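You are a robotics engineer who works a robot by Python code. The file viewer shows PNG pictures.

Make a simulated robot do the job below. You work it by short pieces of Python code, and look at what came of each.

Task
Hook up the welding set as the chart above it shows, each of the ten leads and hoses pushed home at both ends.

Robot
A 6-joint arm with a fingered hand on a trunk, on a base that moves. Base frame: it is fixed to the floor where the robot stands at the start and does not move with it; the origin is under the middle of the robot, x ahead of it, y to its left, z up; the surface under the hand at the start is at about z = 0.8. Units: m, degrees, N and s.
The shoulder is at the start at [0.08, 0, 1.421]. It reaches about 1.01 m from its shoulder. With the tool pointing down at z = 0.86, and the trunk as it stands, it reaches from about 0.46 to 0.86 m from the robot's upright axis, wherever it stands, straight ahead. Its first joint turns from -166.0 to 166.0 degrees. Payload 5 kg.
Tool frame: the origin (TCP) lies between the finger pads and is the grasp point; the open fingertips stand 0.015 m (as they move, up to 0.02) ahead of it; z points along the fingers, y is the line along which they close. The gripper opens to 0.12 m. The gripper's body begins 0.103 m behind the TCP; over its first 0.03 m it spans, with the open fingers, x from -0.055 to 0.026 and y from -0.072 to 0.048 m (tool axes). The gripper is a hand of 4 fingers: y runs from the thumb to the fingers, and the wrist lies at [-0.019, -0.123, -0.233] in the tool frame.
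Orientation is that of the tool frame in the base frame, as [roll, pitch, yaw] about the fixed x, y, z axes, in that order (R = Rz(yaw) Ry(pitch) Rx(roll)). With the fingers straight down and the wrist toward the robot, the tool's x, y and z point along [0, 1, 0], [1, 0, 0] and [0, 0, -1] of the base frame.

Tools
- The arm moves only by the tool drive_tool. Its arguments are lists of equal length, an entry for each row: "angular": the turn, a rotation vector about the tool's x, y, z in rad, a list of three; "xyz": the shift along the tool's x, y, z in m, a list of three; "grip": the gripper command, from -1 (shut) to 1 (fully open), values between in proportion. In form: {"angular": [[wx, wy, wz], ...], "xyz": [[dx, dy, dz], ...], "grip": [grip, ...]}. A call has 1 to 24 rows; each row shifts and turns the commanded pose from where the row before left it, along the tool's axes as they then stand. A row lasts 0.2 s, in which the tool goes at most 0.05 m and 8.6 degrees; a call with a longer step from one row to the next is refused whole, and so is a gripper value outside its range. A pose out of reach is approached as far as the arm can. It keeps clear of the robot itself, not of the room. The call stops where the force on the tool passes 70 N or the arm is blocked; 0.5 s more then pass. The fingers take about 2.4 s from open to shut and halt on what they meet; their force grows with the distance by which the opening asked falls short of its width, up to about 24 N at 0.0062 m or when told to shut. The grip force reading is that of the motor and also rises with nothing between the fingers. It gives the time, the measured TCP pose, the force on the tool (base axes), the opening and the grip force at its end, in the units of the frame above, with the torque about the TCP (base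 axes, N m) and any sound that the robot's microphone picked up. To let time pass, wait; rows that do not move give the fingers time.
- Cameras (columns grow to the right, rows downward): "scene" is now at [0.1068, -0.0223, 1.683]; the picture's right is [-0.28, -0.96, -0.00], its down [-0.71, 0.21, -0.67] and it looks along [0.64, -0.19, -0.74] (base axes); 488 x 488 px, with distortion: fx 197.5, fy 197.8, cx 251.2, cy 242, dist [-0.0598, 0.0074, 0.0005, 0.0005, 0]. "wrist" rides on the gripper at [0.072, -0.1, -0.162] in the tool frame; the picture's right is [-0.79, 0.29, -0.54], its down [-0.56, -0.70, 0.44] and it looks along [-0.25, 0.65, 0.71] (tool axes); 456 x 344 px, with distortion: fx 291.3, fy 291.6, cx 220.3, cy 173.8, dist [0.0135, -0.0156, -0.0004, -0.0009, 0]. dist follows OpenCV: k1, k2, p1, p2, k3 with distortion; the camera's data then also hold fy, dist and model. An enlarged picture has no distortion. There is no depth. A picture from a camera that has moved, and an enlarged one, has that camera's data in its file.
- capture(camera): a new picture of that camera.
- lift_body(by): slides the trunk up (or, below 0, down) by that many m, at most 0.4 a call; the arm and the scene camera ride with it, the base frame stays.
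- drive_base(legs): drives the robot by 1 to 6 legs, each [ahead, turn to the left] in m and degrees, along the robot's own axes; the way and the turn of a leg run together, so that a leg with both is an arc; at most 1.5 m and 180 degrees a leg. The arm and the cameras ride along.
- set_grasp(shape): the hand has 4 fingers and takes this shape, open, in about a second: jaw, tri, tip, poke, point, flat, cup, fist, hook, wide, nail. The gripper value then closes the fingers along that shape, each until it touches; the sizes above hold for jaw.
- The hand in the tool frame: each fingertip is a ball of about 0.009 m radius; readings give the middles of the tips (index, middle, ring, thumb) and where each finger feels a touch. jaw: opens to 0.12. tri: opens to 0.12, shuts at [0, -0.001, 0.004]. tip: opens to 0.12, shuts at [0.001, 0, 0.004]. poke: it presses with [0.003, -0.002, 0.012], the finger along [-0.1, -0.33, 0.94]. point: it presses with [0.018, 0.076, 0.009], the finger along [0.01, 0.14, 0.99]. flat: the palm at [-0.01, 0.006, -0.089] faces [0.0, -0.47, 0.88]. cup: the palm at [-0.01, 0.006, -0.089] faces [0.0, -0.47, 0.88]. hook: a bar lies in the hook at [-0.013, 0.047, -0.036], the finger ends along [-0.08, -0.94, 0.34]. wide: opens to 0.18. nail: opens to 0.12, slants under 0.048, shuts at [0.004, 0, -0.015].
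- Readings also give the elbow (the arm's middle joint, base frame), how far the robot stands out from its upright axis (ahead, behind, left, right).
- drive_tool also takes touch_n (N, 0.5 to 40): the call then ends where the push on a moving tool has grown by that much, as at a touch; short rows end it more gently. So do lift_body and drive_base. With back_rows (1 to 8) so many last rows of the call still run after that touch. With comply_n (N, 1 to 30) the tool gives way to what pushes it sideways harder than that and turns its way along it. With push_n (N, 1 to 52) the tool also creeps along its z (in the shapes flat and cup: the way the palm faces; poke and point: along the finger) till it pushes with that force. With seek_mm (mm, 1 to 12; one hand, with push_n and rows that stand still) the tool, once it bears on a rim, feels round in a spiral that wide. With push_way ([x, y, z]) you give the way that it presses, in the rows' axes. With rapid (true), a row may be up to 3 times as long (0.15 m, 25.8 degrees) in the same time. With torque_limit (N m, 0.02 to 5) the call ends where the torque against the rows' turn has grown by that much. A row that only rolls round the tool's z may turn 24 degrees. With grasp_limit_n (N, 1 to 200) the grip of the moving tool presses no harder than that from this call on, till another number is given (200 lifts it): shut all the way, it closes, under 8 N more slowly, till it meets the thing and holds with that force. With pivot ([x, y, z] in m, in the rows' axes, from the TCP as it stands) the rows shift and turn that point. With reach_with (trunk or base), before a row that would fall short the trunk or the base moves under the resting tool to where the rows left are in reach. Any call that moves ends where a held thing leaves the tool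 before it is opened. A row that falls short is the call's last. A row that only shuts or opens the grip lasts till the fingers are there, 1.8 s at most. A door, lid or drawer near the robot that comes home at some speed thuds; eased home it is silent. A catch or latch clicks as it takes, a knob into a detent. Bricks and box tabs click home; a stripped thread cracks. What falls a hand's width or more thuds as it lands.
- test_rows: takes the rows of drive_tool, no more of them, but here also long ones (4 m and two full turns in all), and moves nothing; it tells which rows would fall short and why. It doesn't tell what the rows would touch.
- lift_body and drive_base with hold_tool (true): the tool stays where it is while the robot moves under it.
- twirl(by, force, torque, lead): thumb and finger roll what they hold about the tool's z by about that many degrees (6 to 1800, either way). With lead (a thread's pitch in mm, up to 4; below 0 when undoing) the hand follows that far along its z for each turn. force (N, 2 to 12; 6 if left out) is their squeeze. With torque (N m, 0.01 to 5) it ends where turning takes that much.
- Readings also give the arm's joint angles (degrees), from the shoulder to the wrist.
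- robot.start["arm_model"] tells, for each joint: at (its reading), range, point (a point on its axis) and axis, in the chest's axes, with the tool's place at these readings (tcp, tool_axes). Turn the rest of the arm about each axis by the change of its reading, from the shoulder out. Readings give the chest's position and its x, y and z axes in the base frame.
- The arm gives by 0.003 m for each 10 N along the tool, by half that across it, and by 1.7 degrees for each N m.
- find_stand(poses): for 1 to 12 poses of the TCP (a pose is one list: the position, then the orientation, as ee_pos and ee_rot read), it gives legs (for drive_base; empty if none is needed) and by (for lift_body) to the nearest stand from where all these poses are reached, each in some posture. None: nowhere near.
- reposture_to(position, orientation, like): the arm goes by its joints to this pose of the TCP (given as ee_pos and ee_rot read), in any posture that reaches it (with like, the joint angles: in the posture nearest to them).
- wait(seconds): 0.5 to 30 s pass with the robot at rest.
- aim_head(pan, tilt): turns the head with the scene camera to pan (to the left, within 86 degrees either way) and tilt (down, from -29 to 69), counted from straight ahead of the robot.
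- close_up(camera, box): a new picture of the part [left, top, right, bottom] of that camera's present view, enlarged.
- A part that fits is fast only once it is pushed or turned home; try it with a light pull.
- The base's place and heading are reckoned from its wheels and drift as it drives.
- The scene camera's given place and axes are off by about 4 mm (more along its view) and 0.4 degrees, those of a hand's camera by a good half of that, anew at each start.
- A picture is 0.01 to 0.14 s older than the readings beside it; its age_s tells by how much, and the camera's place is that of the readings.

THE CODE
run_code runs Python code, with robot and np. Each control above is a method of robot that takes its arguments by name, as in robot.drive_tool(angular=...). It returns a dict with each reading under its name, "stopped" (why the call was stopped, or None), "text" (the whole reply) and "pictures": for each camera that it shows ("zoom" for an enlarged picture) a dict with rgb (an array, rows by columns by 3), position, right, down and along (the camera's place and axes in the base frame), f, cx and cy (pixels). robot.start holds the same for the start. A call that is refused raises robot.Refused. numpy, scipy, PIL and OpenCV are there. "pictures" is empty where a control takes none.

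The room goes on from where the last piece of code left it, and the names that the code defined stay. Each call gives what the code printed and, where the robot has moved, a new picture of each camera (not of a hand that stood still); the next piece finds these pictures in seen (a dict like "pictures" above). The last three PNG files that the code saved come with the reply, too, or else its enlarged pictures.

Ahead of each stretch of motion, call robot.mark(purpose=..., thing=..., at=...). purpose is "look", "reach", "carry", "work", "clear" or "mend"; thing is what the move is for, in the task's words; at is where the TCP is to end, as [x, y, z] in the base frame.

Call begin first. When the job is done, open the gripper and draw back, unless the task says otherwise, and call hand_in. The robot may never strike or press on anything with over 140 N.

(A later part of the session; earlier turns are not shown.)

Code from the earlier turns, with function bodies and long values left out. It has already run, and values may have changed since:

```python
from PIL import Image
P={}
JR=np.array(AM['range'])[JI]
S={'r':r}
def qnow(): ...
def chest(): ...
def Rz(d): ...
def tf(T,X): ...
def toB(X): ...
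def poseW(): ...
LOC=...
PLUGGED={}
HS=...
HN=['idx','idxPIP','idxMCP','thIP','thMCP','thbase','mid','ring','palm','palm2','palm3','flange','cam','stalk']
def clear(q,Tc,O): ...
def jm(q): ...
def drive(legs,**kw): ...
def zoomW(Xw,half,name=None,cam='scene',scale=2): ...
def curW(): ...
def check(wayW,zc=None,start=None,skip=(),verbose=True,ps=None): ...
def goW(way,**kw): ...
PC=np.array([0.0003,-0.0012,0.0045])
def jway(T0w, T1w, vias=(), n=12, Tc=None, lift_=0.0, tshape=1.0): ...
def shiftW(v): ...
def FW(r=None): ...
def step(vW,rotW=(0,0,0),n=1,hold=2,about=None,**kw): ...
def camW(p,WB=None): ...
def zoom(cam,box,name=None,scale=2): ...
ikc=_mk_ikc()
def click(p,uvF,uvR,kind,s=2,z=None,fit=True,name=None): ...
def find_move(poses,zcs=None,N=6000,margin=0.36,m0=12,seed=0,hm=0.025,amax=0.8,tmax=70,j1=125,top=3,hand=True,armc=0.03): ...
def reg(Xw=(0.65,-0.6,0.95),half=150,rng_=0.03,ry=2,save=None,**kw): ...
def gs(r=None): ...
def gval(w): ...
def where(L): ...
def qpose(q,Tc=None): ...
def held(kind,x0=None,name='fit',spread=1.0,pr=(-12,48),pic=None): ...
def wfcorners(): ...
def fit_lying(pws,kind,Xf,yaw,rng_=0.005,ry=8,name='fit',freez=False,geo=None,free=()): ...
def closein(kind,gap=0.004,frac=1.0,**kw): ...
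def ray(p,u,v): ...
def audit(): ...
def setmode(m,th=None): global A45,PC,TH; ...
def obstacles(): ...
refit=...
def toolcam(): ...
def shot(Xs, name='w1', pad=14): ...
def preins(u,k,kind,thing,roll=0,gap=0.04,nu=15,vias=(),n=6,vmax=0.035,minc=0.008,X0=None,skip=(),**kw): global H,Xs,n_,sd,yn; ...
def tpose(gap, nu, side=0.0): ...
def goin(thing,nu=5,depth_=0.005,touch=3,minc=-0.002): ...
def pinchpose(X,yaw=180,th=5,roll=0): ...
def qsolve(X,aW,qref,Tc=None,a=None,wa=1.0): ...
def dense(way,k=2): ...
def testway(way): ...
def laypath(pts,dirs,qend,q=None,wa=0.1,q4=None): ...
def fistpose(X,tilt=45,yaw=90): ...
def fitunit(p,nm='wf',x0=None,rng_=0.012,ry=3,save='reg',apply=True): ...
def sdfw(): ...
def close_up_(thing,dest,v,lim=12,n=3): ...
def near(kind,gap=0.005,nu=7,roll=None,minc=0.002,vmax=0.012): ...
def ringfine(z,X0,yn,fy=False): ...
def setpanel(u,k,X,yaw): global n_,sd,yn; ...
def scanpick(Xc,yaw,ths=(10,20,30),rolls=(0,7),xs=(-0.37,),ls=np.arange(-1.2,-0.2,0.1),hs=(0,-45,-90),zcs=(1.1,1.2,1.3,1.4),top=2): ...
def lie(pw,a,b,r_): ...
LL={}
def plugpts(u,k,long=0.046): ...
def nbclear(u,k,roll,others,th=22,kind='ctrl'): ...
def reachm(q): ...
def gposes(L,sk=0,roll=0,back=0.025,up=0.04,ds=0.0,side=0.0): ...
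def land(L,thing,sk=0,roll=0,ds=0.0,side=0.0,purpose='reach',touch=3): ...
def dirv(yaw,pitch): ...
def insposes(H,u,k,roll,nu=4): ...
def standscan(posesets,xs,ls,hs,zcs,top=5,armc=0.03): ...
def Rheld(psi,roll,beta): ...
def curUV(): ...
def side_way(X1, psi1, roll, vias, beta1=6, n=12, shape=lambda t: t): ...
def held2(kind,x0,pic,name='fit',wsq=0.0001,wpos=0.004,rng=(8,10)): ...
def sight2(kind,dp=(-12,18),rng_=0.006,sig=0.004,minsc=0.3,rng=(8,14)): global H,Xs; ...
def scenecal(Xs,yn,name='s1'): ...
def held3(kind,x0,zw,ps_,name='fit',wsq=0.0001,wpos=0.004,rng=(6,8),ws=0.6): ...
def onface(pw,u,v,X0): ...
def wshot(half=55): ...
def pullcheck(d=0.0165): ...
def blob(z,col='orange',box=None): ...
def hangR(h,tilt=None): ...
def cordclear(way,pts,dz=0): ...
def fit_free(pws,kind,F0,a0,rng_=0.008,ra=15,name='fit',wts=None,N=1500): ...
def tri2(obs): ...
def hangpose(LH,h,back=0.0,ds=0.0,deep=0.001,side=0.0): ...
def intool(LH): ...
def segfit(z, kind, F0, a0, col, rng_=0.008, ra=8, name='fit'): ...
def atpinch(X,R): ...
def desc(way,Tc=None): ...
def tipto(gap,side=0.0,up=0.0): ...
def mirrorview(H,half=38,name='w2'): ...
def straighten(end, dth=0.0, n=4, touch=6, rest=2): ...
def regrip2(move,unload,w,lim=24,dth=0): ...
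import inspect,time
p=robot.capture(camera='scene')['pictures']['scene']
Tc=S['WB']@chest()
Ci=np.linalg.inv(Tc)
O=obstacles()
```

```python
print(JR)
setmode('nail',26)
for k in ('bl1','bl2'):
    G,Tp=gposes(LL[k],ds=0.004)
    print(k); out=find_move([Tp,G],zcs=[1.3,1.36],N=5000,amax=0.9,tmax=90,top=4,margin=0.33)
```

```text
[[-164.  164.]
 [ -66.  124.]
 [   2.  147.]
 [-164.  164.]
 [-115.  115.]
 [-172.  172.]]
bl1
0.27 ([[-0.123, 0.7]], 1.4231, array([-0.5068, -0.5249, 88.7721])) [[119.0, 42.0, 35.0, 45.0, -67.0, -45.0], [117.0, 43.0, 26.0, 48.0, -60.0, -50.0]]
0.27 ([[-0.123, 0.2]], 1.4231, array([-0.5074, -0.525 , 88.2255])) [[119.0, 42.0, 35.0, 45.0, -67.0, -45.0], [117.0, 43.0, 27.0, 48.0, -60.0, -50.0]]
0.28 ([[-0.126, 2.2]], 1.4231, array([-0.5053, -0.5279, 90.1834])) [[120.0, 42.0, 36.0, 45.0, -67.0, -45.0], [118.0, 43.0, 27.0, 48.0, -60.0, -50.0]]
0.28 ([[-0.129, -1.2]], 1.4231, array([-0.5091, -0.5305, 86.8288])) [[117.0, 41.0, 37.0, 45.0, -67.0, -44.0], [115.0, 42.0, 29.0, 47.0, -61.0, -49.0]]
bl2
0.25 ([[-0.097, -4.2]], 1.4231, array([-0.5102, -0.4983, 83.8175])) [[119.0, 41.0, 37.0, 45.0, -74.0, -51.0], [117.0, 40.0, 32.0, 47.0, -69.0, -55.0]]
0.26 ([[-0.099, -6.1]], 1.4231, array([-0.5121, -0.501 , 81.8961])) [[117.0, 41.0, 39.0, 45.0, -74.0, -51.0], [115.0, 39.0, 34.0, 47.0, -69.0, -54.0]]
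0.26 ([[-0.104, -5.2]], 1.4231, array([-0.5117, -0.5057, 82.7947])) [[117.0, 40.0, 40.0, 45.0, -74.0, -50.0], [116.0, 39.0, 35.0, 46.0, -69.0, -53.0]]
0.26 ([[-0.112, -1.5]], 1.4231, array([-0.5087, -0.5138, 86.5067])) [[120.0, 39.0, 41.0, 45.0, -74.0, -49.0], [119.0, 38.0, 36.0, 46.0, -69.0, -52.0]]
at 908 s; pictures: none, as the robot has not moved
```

```python
setmode('nail',26)
G,Tp=gposes(LL['bl1'],ds=0.004)
robot.mark(purpose='reach',thing='blue hose plug',at=toB(G[:3,3]).tolist())
drive([[-0.18,0]])
reg((0.45,-0.65,0.95),half=100,rng_=0.02,ry=1.5,save='reg')
z=zoomW((0.125,-0.58,0.81),22,'z1',scale=0)
LL['bl1']=fit_lying([camW(z)],'hose',LL['bl1']['F'],LL['bl1']['yaw'],rng_=0.012,ry=4)
LL['bl2']=fit_lying([camW(z)],'hose',LL['bl2']['F'],LL['bl2']['yaw'],rng_=0.012,ry=4)
G,Tp=gposes(LL['bl1'],ds=0.004); print(curW()[:3,3])
way=jway(curW(),Tp,[(0.02,-0.45,1.03),(0.10,-0.62,0.98)],n=10); check(way+[G]); desc(way)
```

```text
stopped: None | time_s: 909.6 | ee_pos: [0.632, 0.5664, 0.9997] | force: [-0.1, -0.4, 0.2] | robot x, y, heading: [0.0092, 0.5537, 58.9]
  W [-0.5137 -0.5829 88.2264]
register [ 0.0011 -0.0005 -0.0428] score 0.526
  at [-0.5127 -0.5833 88.1836]
lying F [ 0.1318 -0.5838  0.8085] yaw 99.0 shift [0.6 0.7 0.1] score 0.72
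lying F [ 0.089  -0.5925  0.8085] yaw 103.4 shift [ 0.5  0.9 -0.1] score 0.70
[ 0.0243 -0.2675  0.9997]
joint margin 17 [ 82.   8. 118.  16. -80.  37.] clear 0.004 ('table', 'idx') max step 7 end q [111.  35.  42.  45. -61. -40.]
  pinch [ 0.02 -0.33  1.02] nose yaw 73 up 36 U up -54 [80, 7, 118, 14, -79, 40]
  pinch [ 0.03 -0.38  1.02] nose yaw 76 up 32 U up -57 [87, 9, 117, 19, -84, 30]
  pinch [ 0.04 -0.43  1.02] nose yaw 79 up 30 U up -60 [94, 12, 114, 24, -88, 22]
  pinch [ 0.05 -0.48  1.01] nose yaw 82 up 28 U up -62 [100, 16, 108, 27, -90, 13]
  pinch [ 0.07 -0.52  1.  ] nose yaw 85 up 26 U up -63 [104, 19, 102, 30, -90, 5]
  pinch [ 0.08 -0.55  0.98] nose yaw 88 up 25 U up -64 [108, 22, 93, 32, -89, -3]
  pinch [ 0.1  -0.58  0.96] nose yaw 91 up 25 U up -65 [110, 25, 84, 34, -86, -10]
  pinch [ 0.11 -0.61  0.93] nose yaw 94 up 25 U up -65 [112, 28, 74, 36, -81, -18]
  pinch [ 0.13 -0.62  0.89] nose yaw 97 up 24 U up -66 [113, 32, 62, 39, -75, -27]
  pinch [ 0.14 -0.63  0.85] nose yaw 99 up 24 U up -66 [113, 36, 48, 43, -68, -37]
at 910 s; pictures: scene, wrist, reg.png, fit.png
```

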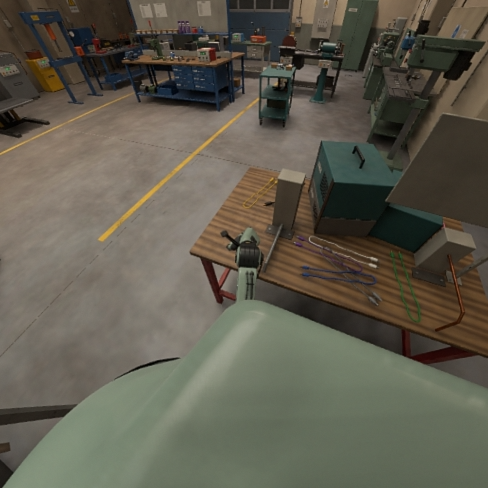

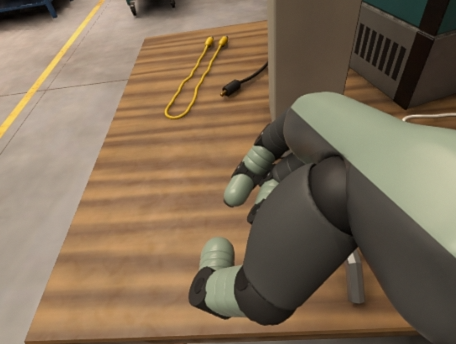

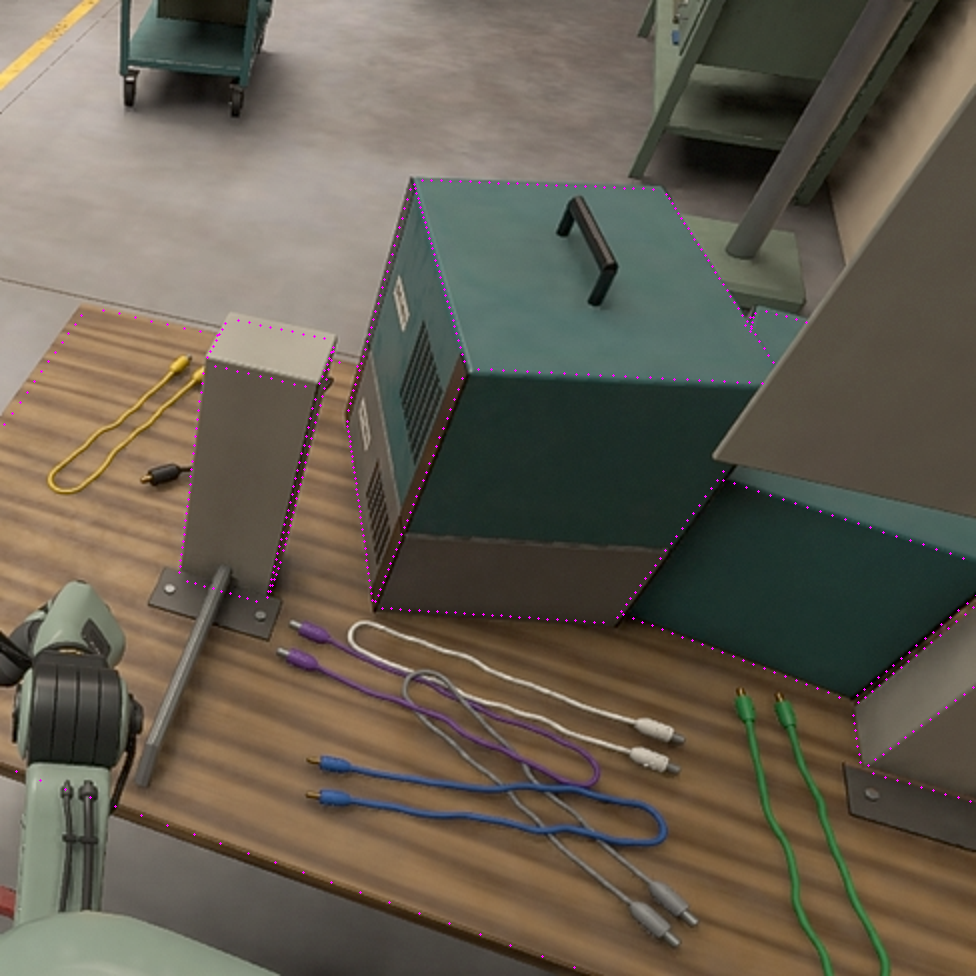

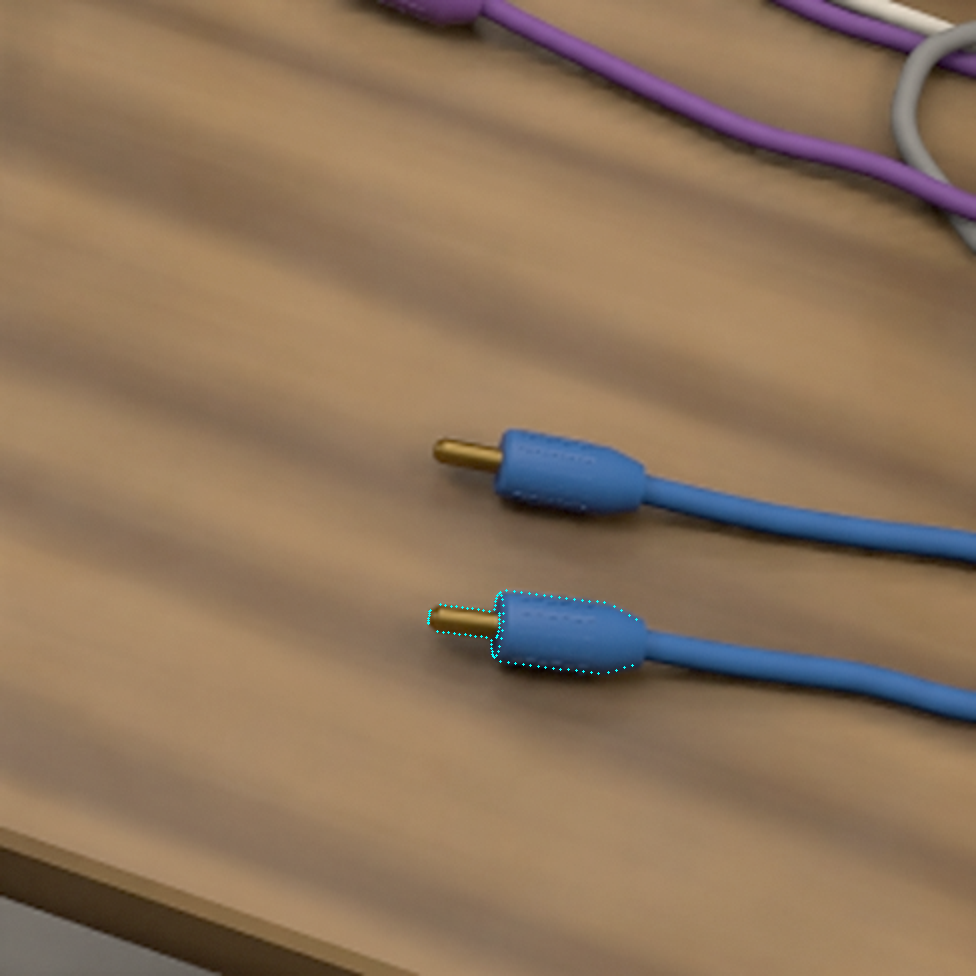

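```python
r=goW(way,grip=gval(0.028),vmax=0.045,quiet=True); print(r['stopped'],r['time_s']); gs()
Lb=refit(LL['bl1'])
```

```text
None 912.7
  grip 912.7 0.03 0.0 [0.0043, 0.0234, -0.0144] [0.0029, -0.0247, -0.0169] None
lying F [ 0.1316 -0.5834  0.8085] yaw 98.4 shift [-0.2  0.3 -0.6] score 0.87
at 913 s; pictures: scene, wrist, fit.png
```

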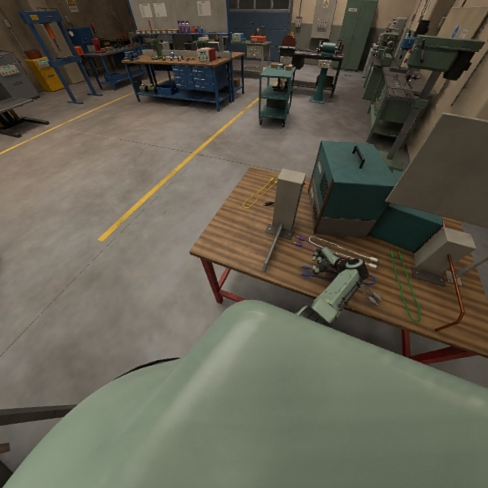

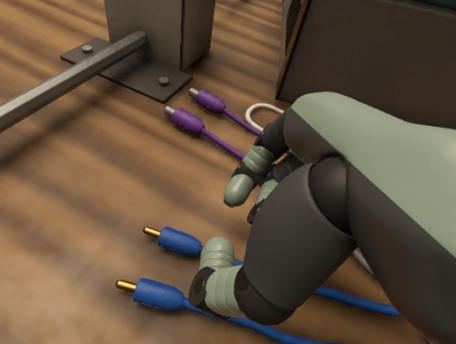

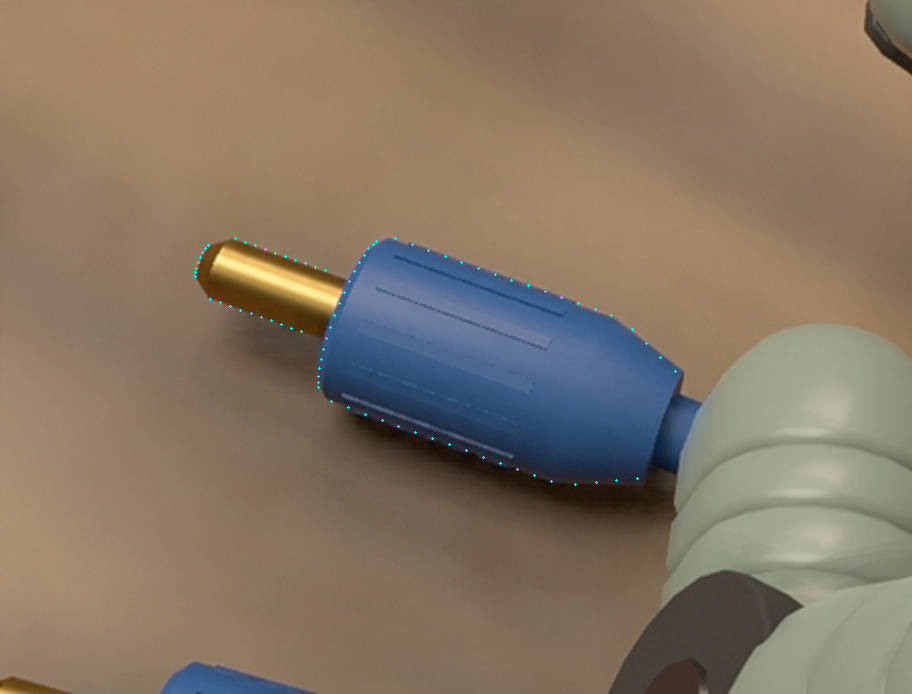

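```python
G=land(Lb,'blue hose plug',ds=0.003)
L3,v=where(Lb)
```

```text
down: stopped in row 2: th Pc err mm [ 2.9  2.1 11.6] z 0.8231 touch [None, None, None, [-0.0033, -0.0386, -0.0104]] [[0.0043, 0.0234, -0.0144], [-0.0108, -0.0046, -0.0551], [-0.0332, -0.0075, -0.0655], [0.003, -0.0254, -0.0155]] [111.  33.  47.  43. -64. -37.]
lying F [ 0.1311 -0.5834  0.8085] yaw 98.1 shift [-0.5 -0.  -0.3] score 0.73
pinch: behind face 16.4, left 0.1, above axis 14.4
at 915 s; pictures: scene, wrist, fit.png
```

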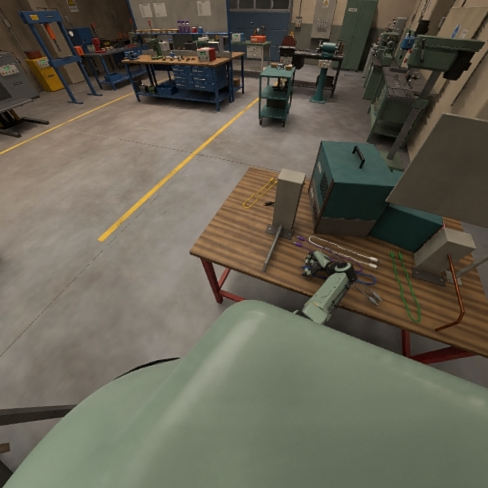

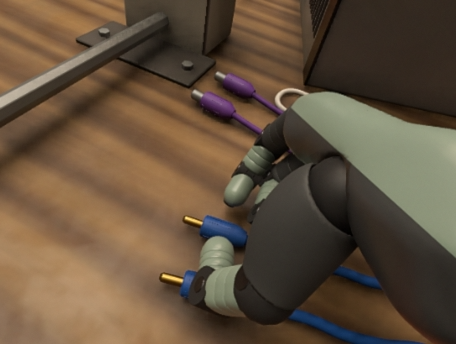

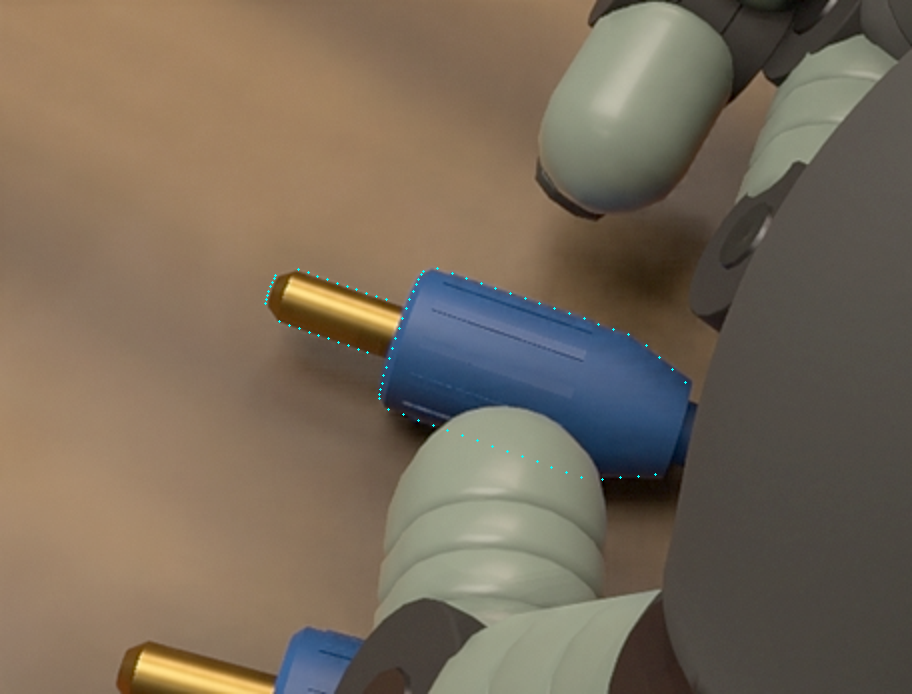

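```python
robot.mark(purpose='mend',thing='blue hose plug',at=toB(curW()[:3,3]+[0.02,0,-0.011]).tolist())
R=curW()[:3,:3]; vy=Rz(Lb['yaw'])@np.array([0,-1.,0])
rows=[R.T@(vy*0.005)]*4+[np.zeros(3)]*2
r=robot.drive_tool(angular=[[0,0,0]]*6,xyz=[x.tolist() for x in rows],grip=[S['grip']]*6,push_n=2,push_way=(R.T@[0,0,-1.]).tolist()); S['r']=r
print(r['stopped'],r['time_s'],tf(curW(),PC),r.get('touch')); FW()
Lg=dict(Lb); Lg['F']=Lb['F']+vy*0.012
Lg=refit(Lg,half=75,rng_=0.008,ry=14); v=Rz(-Lg['yaw'])@(tf(curW(),PC)-Lg['F'])*1000; print(v)
```

```text
None 916.2 [ 0.1505 -0.5965  0.8211] [None, None, None, [-0.005, -0.05, -0.014]]
  F W [-0.3  0.3  0.9] T W [-0.027  0.088  0.02 ] tips [0.0043, 0.0234, -0.0144] [0.0026, -0.0248, -0.0158]
lying F [ 0.143  -0.5797  0.8085] yaw 98.2 shift [-0.5  2.  -0.2] score 0.74
[-17.4559  -7.5797  14.3218]
at 916 s; pictures: scene, wrist, fit.png
```

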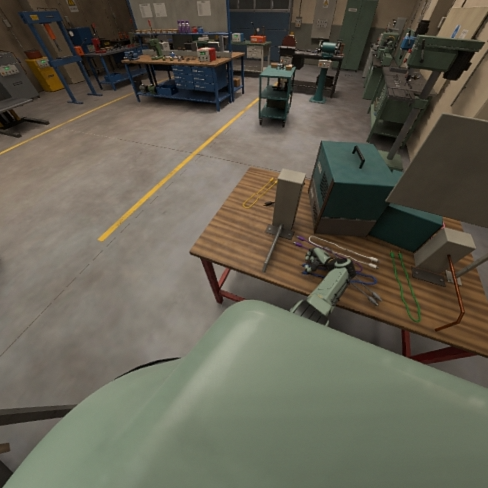

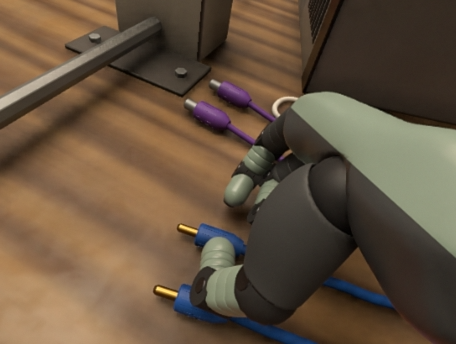

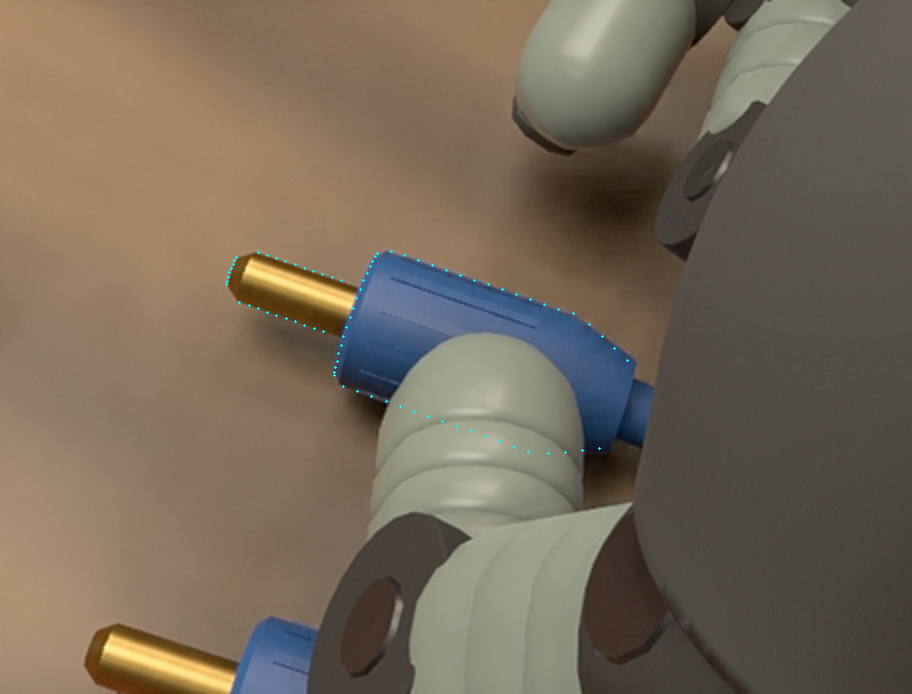

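```python
L2g=dict(LL['bl2']); L2g['F']=L2g['F']+vy*0.009
G,Tp=gposes(L2g,ds=0.003,back=0.02,up=0.034)
T1=shiftW([-0.006,-0.004,0.018]); way=[T1,Tp]; print(check(way+[G]))
robot.mark(purpose='mend',thing='blue hose plug',at=toB(G[:3,3]).tolist())
r=goW(way,vmax=0.025,quiet=True); print(r['stopped'])
L2b=refit(L2g,half=65,rng_=0.008,ry=12)
print(list(zip(HN,HS.round(3).tolist())))
```

```text
joint margin 29 [111.  36.  43.  44. -62. -37.] clear 0.004 ('table', 'idx') max step 5 end q [114.  32.  48.  45. -68. -43.]
(np.float64(28.708004051954276), np.float64(0.0035690646556495557), np.float64(4.872778503557981))
None
lying F [ 0.0949 -0.591   0.8085] yaw 100.6 shift [-3.   0.1 -2.9] score 0.83
[('idx', [0.003, 0.043, -0.02, 0.011]), ('idxPIP', [0.006, 0.055, -0.045, 0.012]), ('idxMCP', [0.012, 0.035, -0.085, 0.017]), ('thIP', [0.002, -0.039, -0.03, 0.012]), ('thMCP', [0.005, -0.047, -0.07, 0.018]), ('thbase', [0.005, -0.04, -0.11, 0.024]), ('mid', [-0.014, 0.03, -0.04, 0.012]), ('ring', [-0.036, 0.028, -0.05, 0.012]), ('palm', [-0.015, 0.01, -0.1, 0.04]), ('palm2', [-0.04, 0.02, -0.09, 0.02]), ('palm3', [-0.015, -0.03, -0.125, 0.042]), ('flange', [-0.019, -0.08, -0.177, 0.047]), ('cam', [0.074, -0.105, -0.167, 0.019]), ('stalk', [0.03, -0.09, -0.17, 0.015])]
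at 918 s; pictures: scene, wrist, fit.png
```

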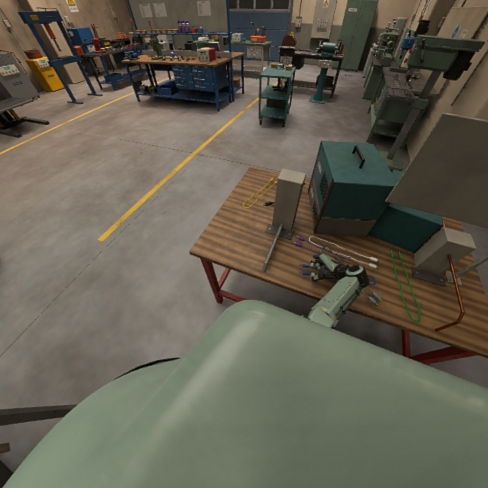

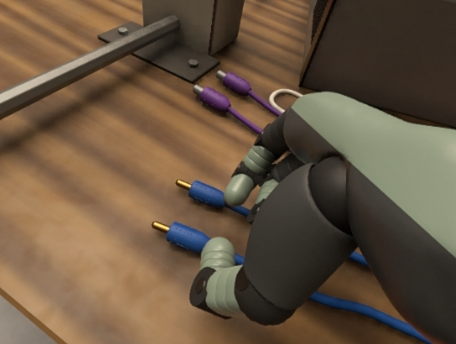

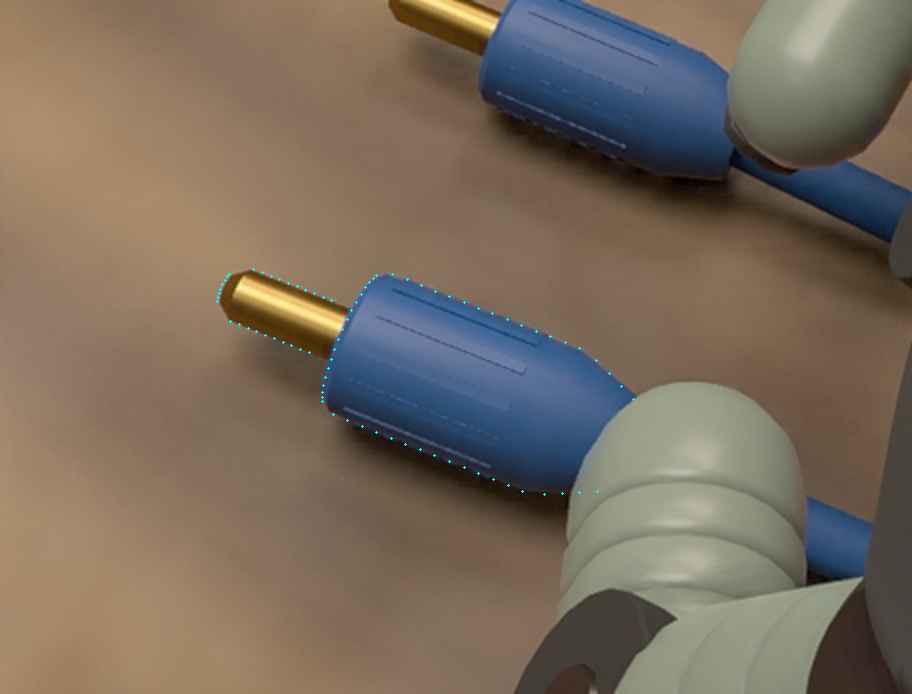

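```python
G=land(L2b,'blue hose plug',ds=0.004,side=-0.003,purpose='mend')
L3,v=where(L2b)
```

```text
down: stopped in row 3: th Pc err mm [1.7 1.8 9.5] z 0.821 touch [[-0.0018, 0.0461, -0.0132], None, None, None] [[0.0043, 0.0234, -0.0144], [-0.0108, -0.0046, -0.0551], [-0.0332, -0.0075, -0.0655], [0.0026, -0.0248, -0.0158]] [114.  28.  56.  43. -69. -38.]
lying F [ 0.0954 -0.5901  0.8085] yaw 100.2 shift [ 0.5  1.  -0.4] score 0.83
pinch: behind face 18.9, left 5.0, above axis 13.1
at 920 s; pictures: scene, wrist, fit.png
```

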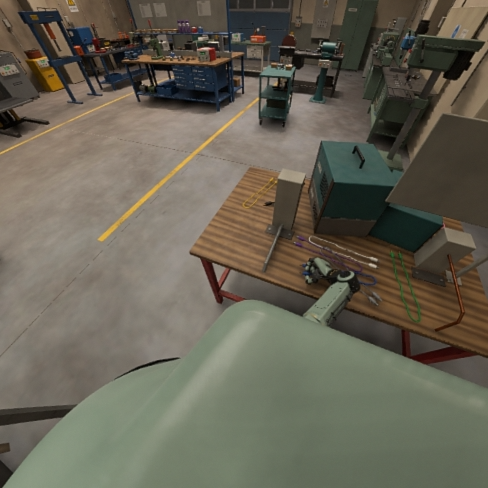

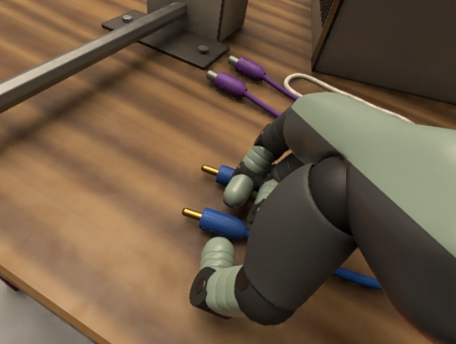

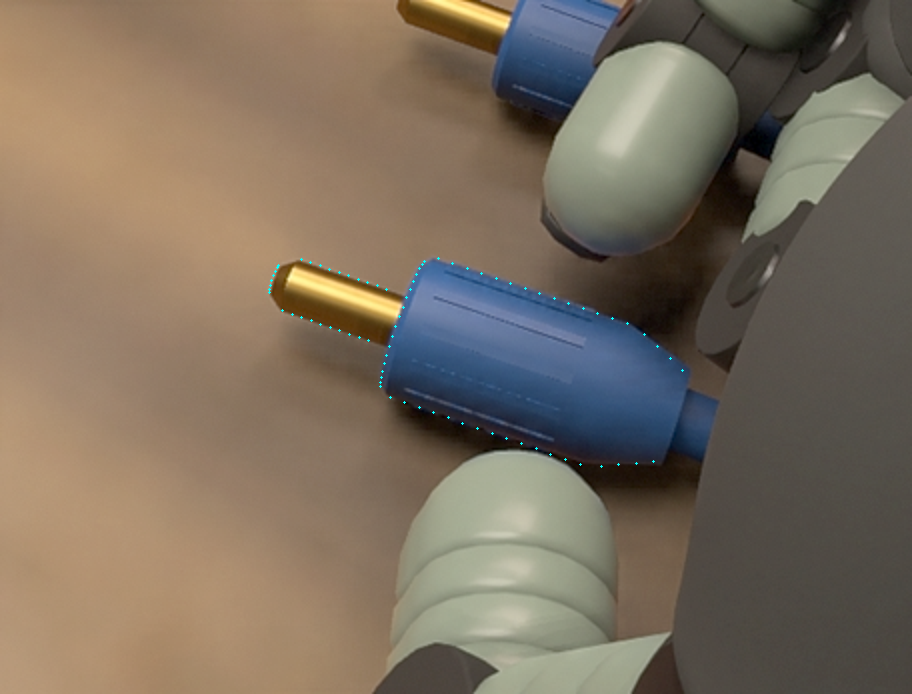

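```python
R=curW()[:3,:3]; vy=Rz(L3['yaw'])@np.array([0,-1.,0]); up=np.array([0,0,1.])
rows=[up*0.002,-vy*0.010,-vy*0.010,-vy*0.009,np.zeros(3),vy*0.005-up*0.003]
r=robot.drive_tool(angular=[[0,0,0]]*6,xyz=[(R.T@x).tolist() for x in rows],grip=[S['grip']]*6); S['r']=r
r=robot.drive_tool(angular=[[0,0,0]]*3,xyz=[(R.T@[0,0,-0.005]).tolist()]*3,grip=[S['grip']]*3,touch_n=3); S['r']=r
print(r['stopped'],r['time_s'],tf(curW(),PC),r.get('touch')); FW()
Lg=dict(L3); Lg['F']=L3['F']-vy*0.023
Lg=refit(Lg,half=75,rng_=0.008,ry=16); v=Rz(-Lg['yaw'])@(tf(curW(),PC)-Lg['F'])*1000; print(v)
```

```text
stopped in row 3: the force on the tool changed by as much as was asked; the commanded pose now lies on the row's line, as far along as the tool got 922.6 [ 0.0687 -0.6123  0.811 ] None
  F W [0.4 0.2 0.1] T W [-0.013 -0.019 -0.01 ] tips [0.0027, 0.0236, -0.0147] [0.0027, -0.0248, -0.016]
lying F [ 0.0723 -0.5945  0.8085] yaw 107.7 shift [-0.4 -0.3  7.5] score 0.79
[-16.3019   6.1518   3.4428]
at 923 s; pictures: scene, wrist, fit.png
```

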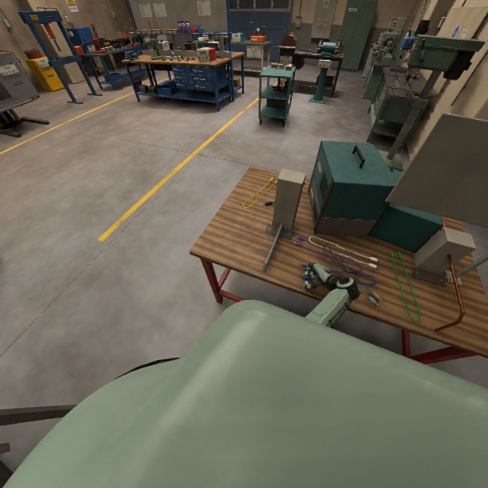

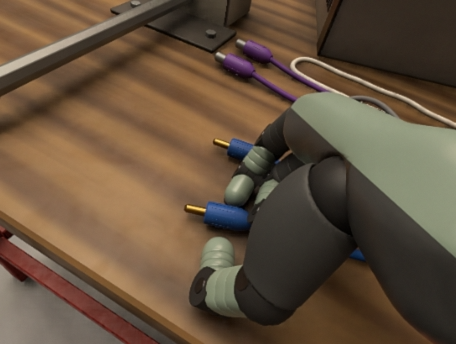

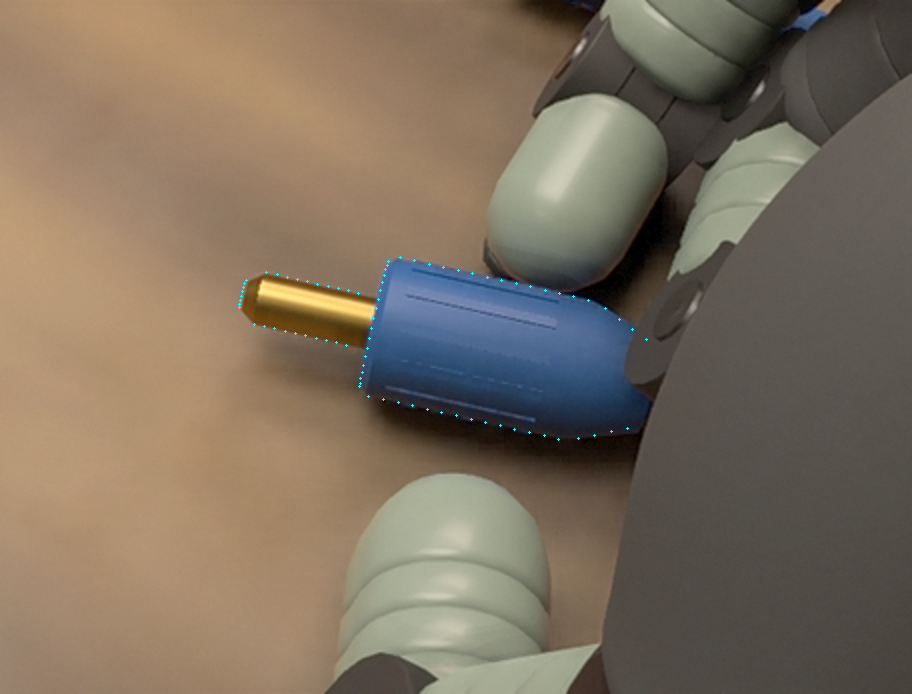

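```python
vy=Rz(Lg['yaw'])@np.array([0,-1.,0])
robot.mark(purpose='reach',thing='blue hose plug',at=toB(curW()[:3,3]).tolist())
step(vy*0.004-Lg['a']*0.002+[0,0,0.0005],(0,0,5),n=1,hold=1,about=PC)
close_up_('blue hose',(0.05,-0.55,1.68),-Lg['a']*0.012+[0,0,0.035],lim=13,n=2)
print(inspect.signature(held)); H=held('hose')
```

```text
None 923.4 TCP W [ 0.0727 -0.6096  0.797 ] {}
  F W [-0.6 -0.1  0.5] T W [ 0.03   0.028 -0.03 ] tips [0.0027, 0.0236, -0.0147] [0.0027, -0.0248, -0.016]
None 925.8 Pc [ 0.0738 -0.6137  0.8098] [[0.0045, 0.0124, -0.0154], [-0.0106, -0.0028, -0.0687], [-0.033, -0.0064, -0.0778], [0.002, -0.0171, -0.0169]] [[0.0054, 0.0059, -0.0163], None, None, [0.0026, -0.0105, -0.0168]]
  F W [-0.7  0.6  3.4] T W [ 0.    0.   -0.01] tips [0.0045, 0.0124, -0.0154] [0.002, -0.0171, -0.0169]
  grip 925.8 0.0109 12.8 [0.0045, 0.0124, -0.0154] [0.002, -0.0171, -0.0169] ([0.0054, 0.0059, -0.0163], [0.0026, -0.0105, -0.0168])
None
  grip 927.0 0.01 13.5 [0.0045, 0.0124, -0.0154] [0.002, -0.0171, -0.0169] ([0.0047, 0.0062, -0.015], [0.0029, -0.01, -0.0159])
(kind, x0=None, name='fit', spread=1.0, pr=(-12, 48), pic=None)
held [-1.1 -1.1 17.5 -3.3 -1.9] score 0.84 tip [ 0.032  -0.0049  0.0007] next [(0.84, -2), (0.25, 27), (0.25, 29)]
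at 927 s; pictures: scene, wrist, fit.png
```

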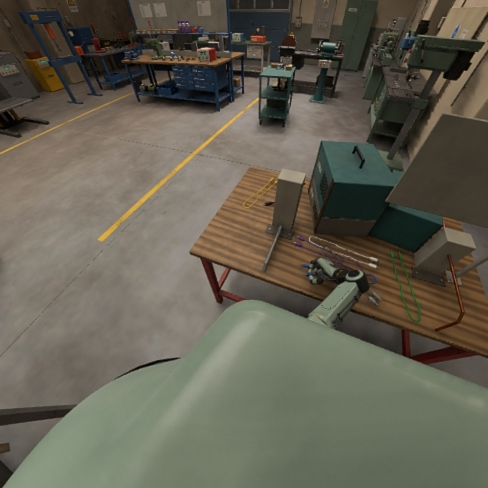

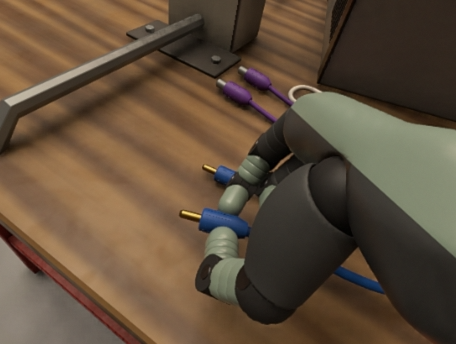

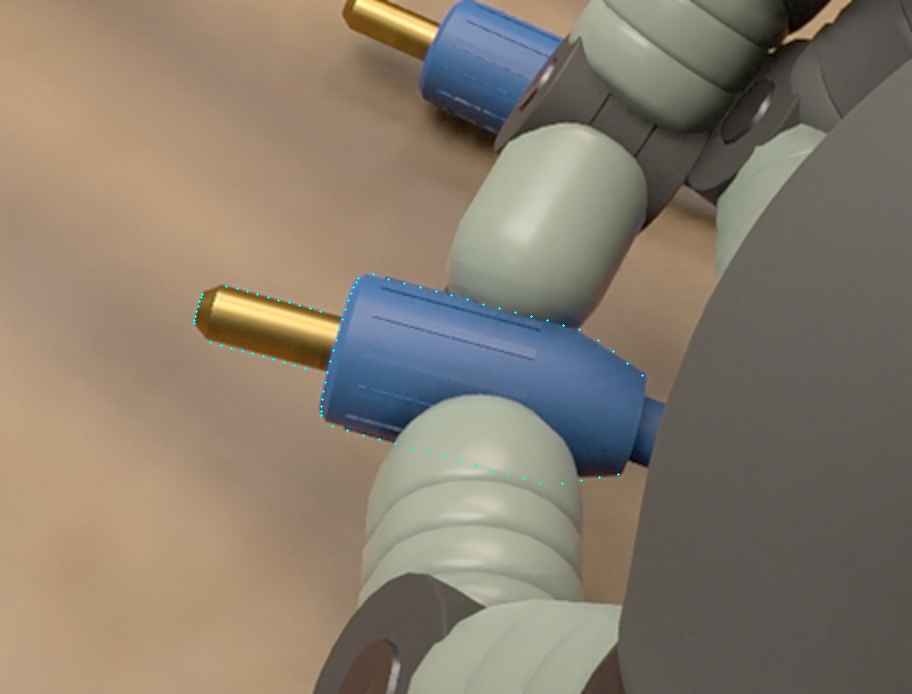

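```python
qe=np.array([92,52,126,-23,-62,105.]); print(tf(qpose(qe),PC), qpose(qe)[:3,:3]@H['a'])
pts=[(0.08,-0.655,0.90),(0.085,-0.68,0.98),(0.09,-0.69,1.08),(0.09,-0.69,1.19),(0.09,-0.68,1.30),(0.09,-0.66,1.41),(0.09,-0.64,1.52),(0.09,-0.62,1.62),(0.085,-0.60,1.71)]
dirs=[dirv(103,18),dirv(100,38),dirv(95,55),dirv(90,68),dirv(80,77),dirv(60,84),dirv(0,88),dirv(0,90),dirv(0,90)]
way=laypath(pts,dirs,qe,wa=0.3); desc(way); check(way)
```

```text
[ 0.0848 -0.5979  1.6771] [-0.0521  0.1386  0.989 ]
[119.  52.  22.  42. -86. -31.] [126.  51.  22.  64. -93. -29.] [ 127.   55.   22.   76. -101.  -13.] [ 127.   51.   39.   89. -107.   12.] [127.  45.  65. 100. -97.  37.] [125.  38.  92.  96. -75.  58.] [121.  40. 110.  75. -61.  81.] [115.  48. 119.  47. -61. 101.] [105.  60. 124.  13. -74. 111.] 
  pinch [ 0.08 -0.65  0.9 ] nose yaw 103 up 18 U up -64 [119, 52, 22, 42, -87, -31]
  pinch [ 0.08 -0.68  0.98] nose yaw 99 up 38 U up -52 [126, 51, 22, 64, -93, -29]
  pinch [ 0.09 -0.69  1.08] nose yaw 95 up 55 U up -34 [127, 55, 22, 76, -102, -13]
  pinch [ 0.09 -0.69  1.19] nose yaw 90 up 68 U up -21 [127, 51, 39, 89, -107, 12]
  pinch [ 0.09 -0.68  1.3 ] nose yaw 80 up 77 U up -12 [127, 45, 65, 100, -97, 37]
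  pinch [ 0.09 -0.66  1.41] nose yaw 60 up 84 U up -6 [125, 38, 92, 96, -75, 58]
  pinch [ 0.09 -0.64  1.52] nose yaw 4 up 88 U up -1 [121, 40, 110, 75, -61, 81]
  pinch [ 0.09 -0.62  1.62] nose yaw 131 up 90 U up -0 [115, 48, 119, 47, -61, 101]
  pinch [ 0.09 -0.6   1.71] nose yaw 156 up 90 U up 0 [105, 60, 124, 13, -74, 111]
joint margin 6 [127.  54.  20.  71. -98. -21.] clear 0.041 ('table', 'idx') max step 12 end q [105.  60. 124.  13. -74. 111.]
at 927 s; pictures: none, as the robot has not moved
```

```python
pts=[(0.07,-0.635,0.90),(0.065,-0.64,0.98),(0.06,-0.64,1.08),(0.06,-0.635,1.19),(0.065,-0.63,1.30),(0.07,-0.62,1.41),(0.08,-0.615,1.52),(0.085,-0.605,1.62),(0.085,-0.60,1.70)]
dirs=[dirv(100,16),dirv(92,35),dirv(80,52),dirv(65,66),dirv(50,76),dirv(35,83),dirv(0,88),dirv(0,90),dirv(90,87)]
way=laypath(pts,dirs,qe,wa=0.3); ck=check(way); 
if ck[0]>8 and testway(dense(way,2)):
    robot.mark(purpose='carry',thing='blue hose',at=toB(way[-1][:3,3]).tolist())
    r=goW(way,vmax=0.035,wmax=6,quiet=True); print(r['stopped'],r['time_s']); gs(); H=held2('hose',H['x'],zoom('wrist',[150,150,310,270]),rng=(8,25))
```

```text
[120.  34.  55.  48. -88. -24.] [ 120.   54.   22.   50. -101.  -14.] [ 125.   40.   55.   73. -107.   13.] [126.  30.  81.  87. -94.  37.] [125.  25. 101.  87. -76.  54.] [121.  27. 116.  74. -62.  73.] [116.  35. 122.  55. -58.  92.] [110.  47. 125.  32. -64. 106.] [102.  58. 126.   5. -74. 107.] 
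joint margin 7 [ 123.   43.   47.   66. -108.    5.] clear 0.043 ('table', 'idx') max step 8 end q [102.  58. 126.   5. -74. 107.]
at 927 s; pictures: none, as the robot has not moved
```

```python
dirs=[dirv(100,13),dirv(92,27),dirv(78,44),dirv(62,61),dirv(48,74),dirv(35,82),dirv(0,88),dirv(0,90),dirv(90,87)]
way=laypath(pts,dirs,qe,wa=0.2); ck=check(way); 
if ck[0]>6 and testway(dense(way,2)):
    robot.mark(purpose='carry',thing='blue hose',at=toB(way[-1][:3,3]).tolist())
    r=goW(way,vmax=0.035,wmax=6,quiet=True); print(r['stopped'],r['time_s']); gs(); H=held2('hose',H['x'],zoom('wrist',[150,150,310,270]),rng=(8,25))
```

```text
[120.  31.  60.  47. -87. -24.] [123.  32.  67.  56. -95.  -7.] [126.  25.  84.  69. -91.  16.] [126.  19. 101.  76. -78.  39.] [123.  18. 114.  72. -64.  59.] [118.  24. 123.  59. -57.  78.] [114.  34. 126.  43. -57.  96.] [108.  46. 127.  23. -64. 108.] [100.  58. 126.  -0. -73. 107.] 
joint margin 7 [105.  51. 128.  14. -68. 109.] clear 0.044 ('table', 'idx') max step 6 end q [100.  58. 126.  -0. -73. 107.]
would fall short: row 5, 6, 7, 8, 9, 10, 11, 12, 13, 14, 15, 16, 17, 18 (row 5: the arm would meet the robot's body; short by 0.044 m and 10.0 degrees; another posture of the arm reaches the last pose; with reach_with the robot looks for a place from which the rows are in reach)
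at 927 s; pictures: scene, wrist
```

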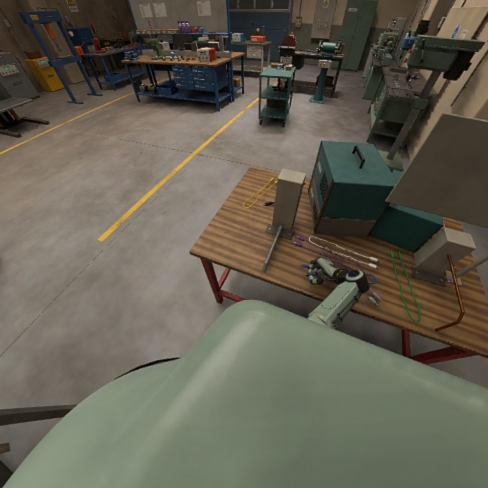

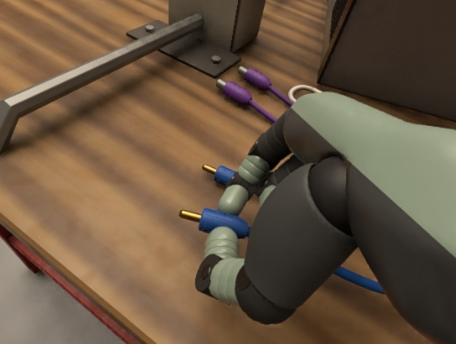

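```python
pts=[(0.075,-0.615,0.90),(0.075,-0.595,0.98),(0.075,-0.57,1.08),(0.075,-0.555,1.19),(0.078,-0.55,1.30),(0.08,-0.555,1.41),(0.085,-0.565,1.52),(0.085,-0.575,1.62),(0.09,-0.585,1.70)]
way=laypath(pts,dirs,qe,wa=0.2); ck=check(way); 
if ck[0]>6 and testway(dense(way,2)):
    robot.mark(purpose='carry',thing='blue hose',at=toB(way[-1][:3,3]).tolist())
    r=goW(way,vmax=0.035,wmax=6,quiet=True); print(r['stopped'],r['time_s']); gs(); H=held2('hose',H['x'],zoom('wrist',[150,150,310,270]),rng=(8,25))
```

```text
[118.  29.  63.  48. -85. -23.] [119.  27.  73.  57. -90.  -4.] [119.  20.  91.  66. -84.  20.] [117.  15. 107.  70. -72.  44.] [114.  16. 118.  65. -60.  63.] [111.  22. 125.  53. -56.  82.] [108.  33. 128.  38. -57.  98.] [104.  46. 129.  19. -65. 108.] [ 98.  58. 126.  -2. -73. 107.] 
joint margin 6 [105.  42. 129.  24. -63. 106.] clear 0.045 ('table', 'idx') max step 5 end q [ 98.  58. 126.  -2. -73. 107.]
at 927 s; pictures: none, as the robot has not moved
```

```python
if testway(dense(way,2)):
    robot.mark(purpose='carry',thing='blue hose',at=toB(way[-1][:3,3]).tolist())
    r=goW(way,vmax=0.035,wmax=6,quiet=True); print(r['stopped'],r['time_s']); gs(); H=held2('hose',H['x'],zoom('wrist',[150,150,310,270]),rng=(8,25))
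    z=zoomW((0.12,-0.68,1.0),90,'z1')
```

```text
every row is in reach
None 933.9
  grip 933.9 0.01 13.7 [0.0045, 0.0124, -0.0154] [0.002, -0.0171, -0.0169] ([0.0052, 0.0057, -0.0151], [0.0035, -0.0105, -0.0165])
held2 [-1.3 -0.6 17.  -1.8 -4.2] score 0.77 tip [ 0.0317 -0.0047  0.0008] next [(0.77, -2, -4), (0.77, 3, -11), (0.77, 3, -11), (0.77, 3, -11), (0.77, 3, -11)]
at 937 s; pictures: scene, wrist, fit.png, z1.png
```

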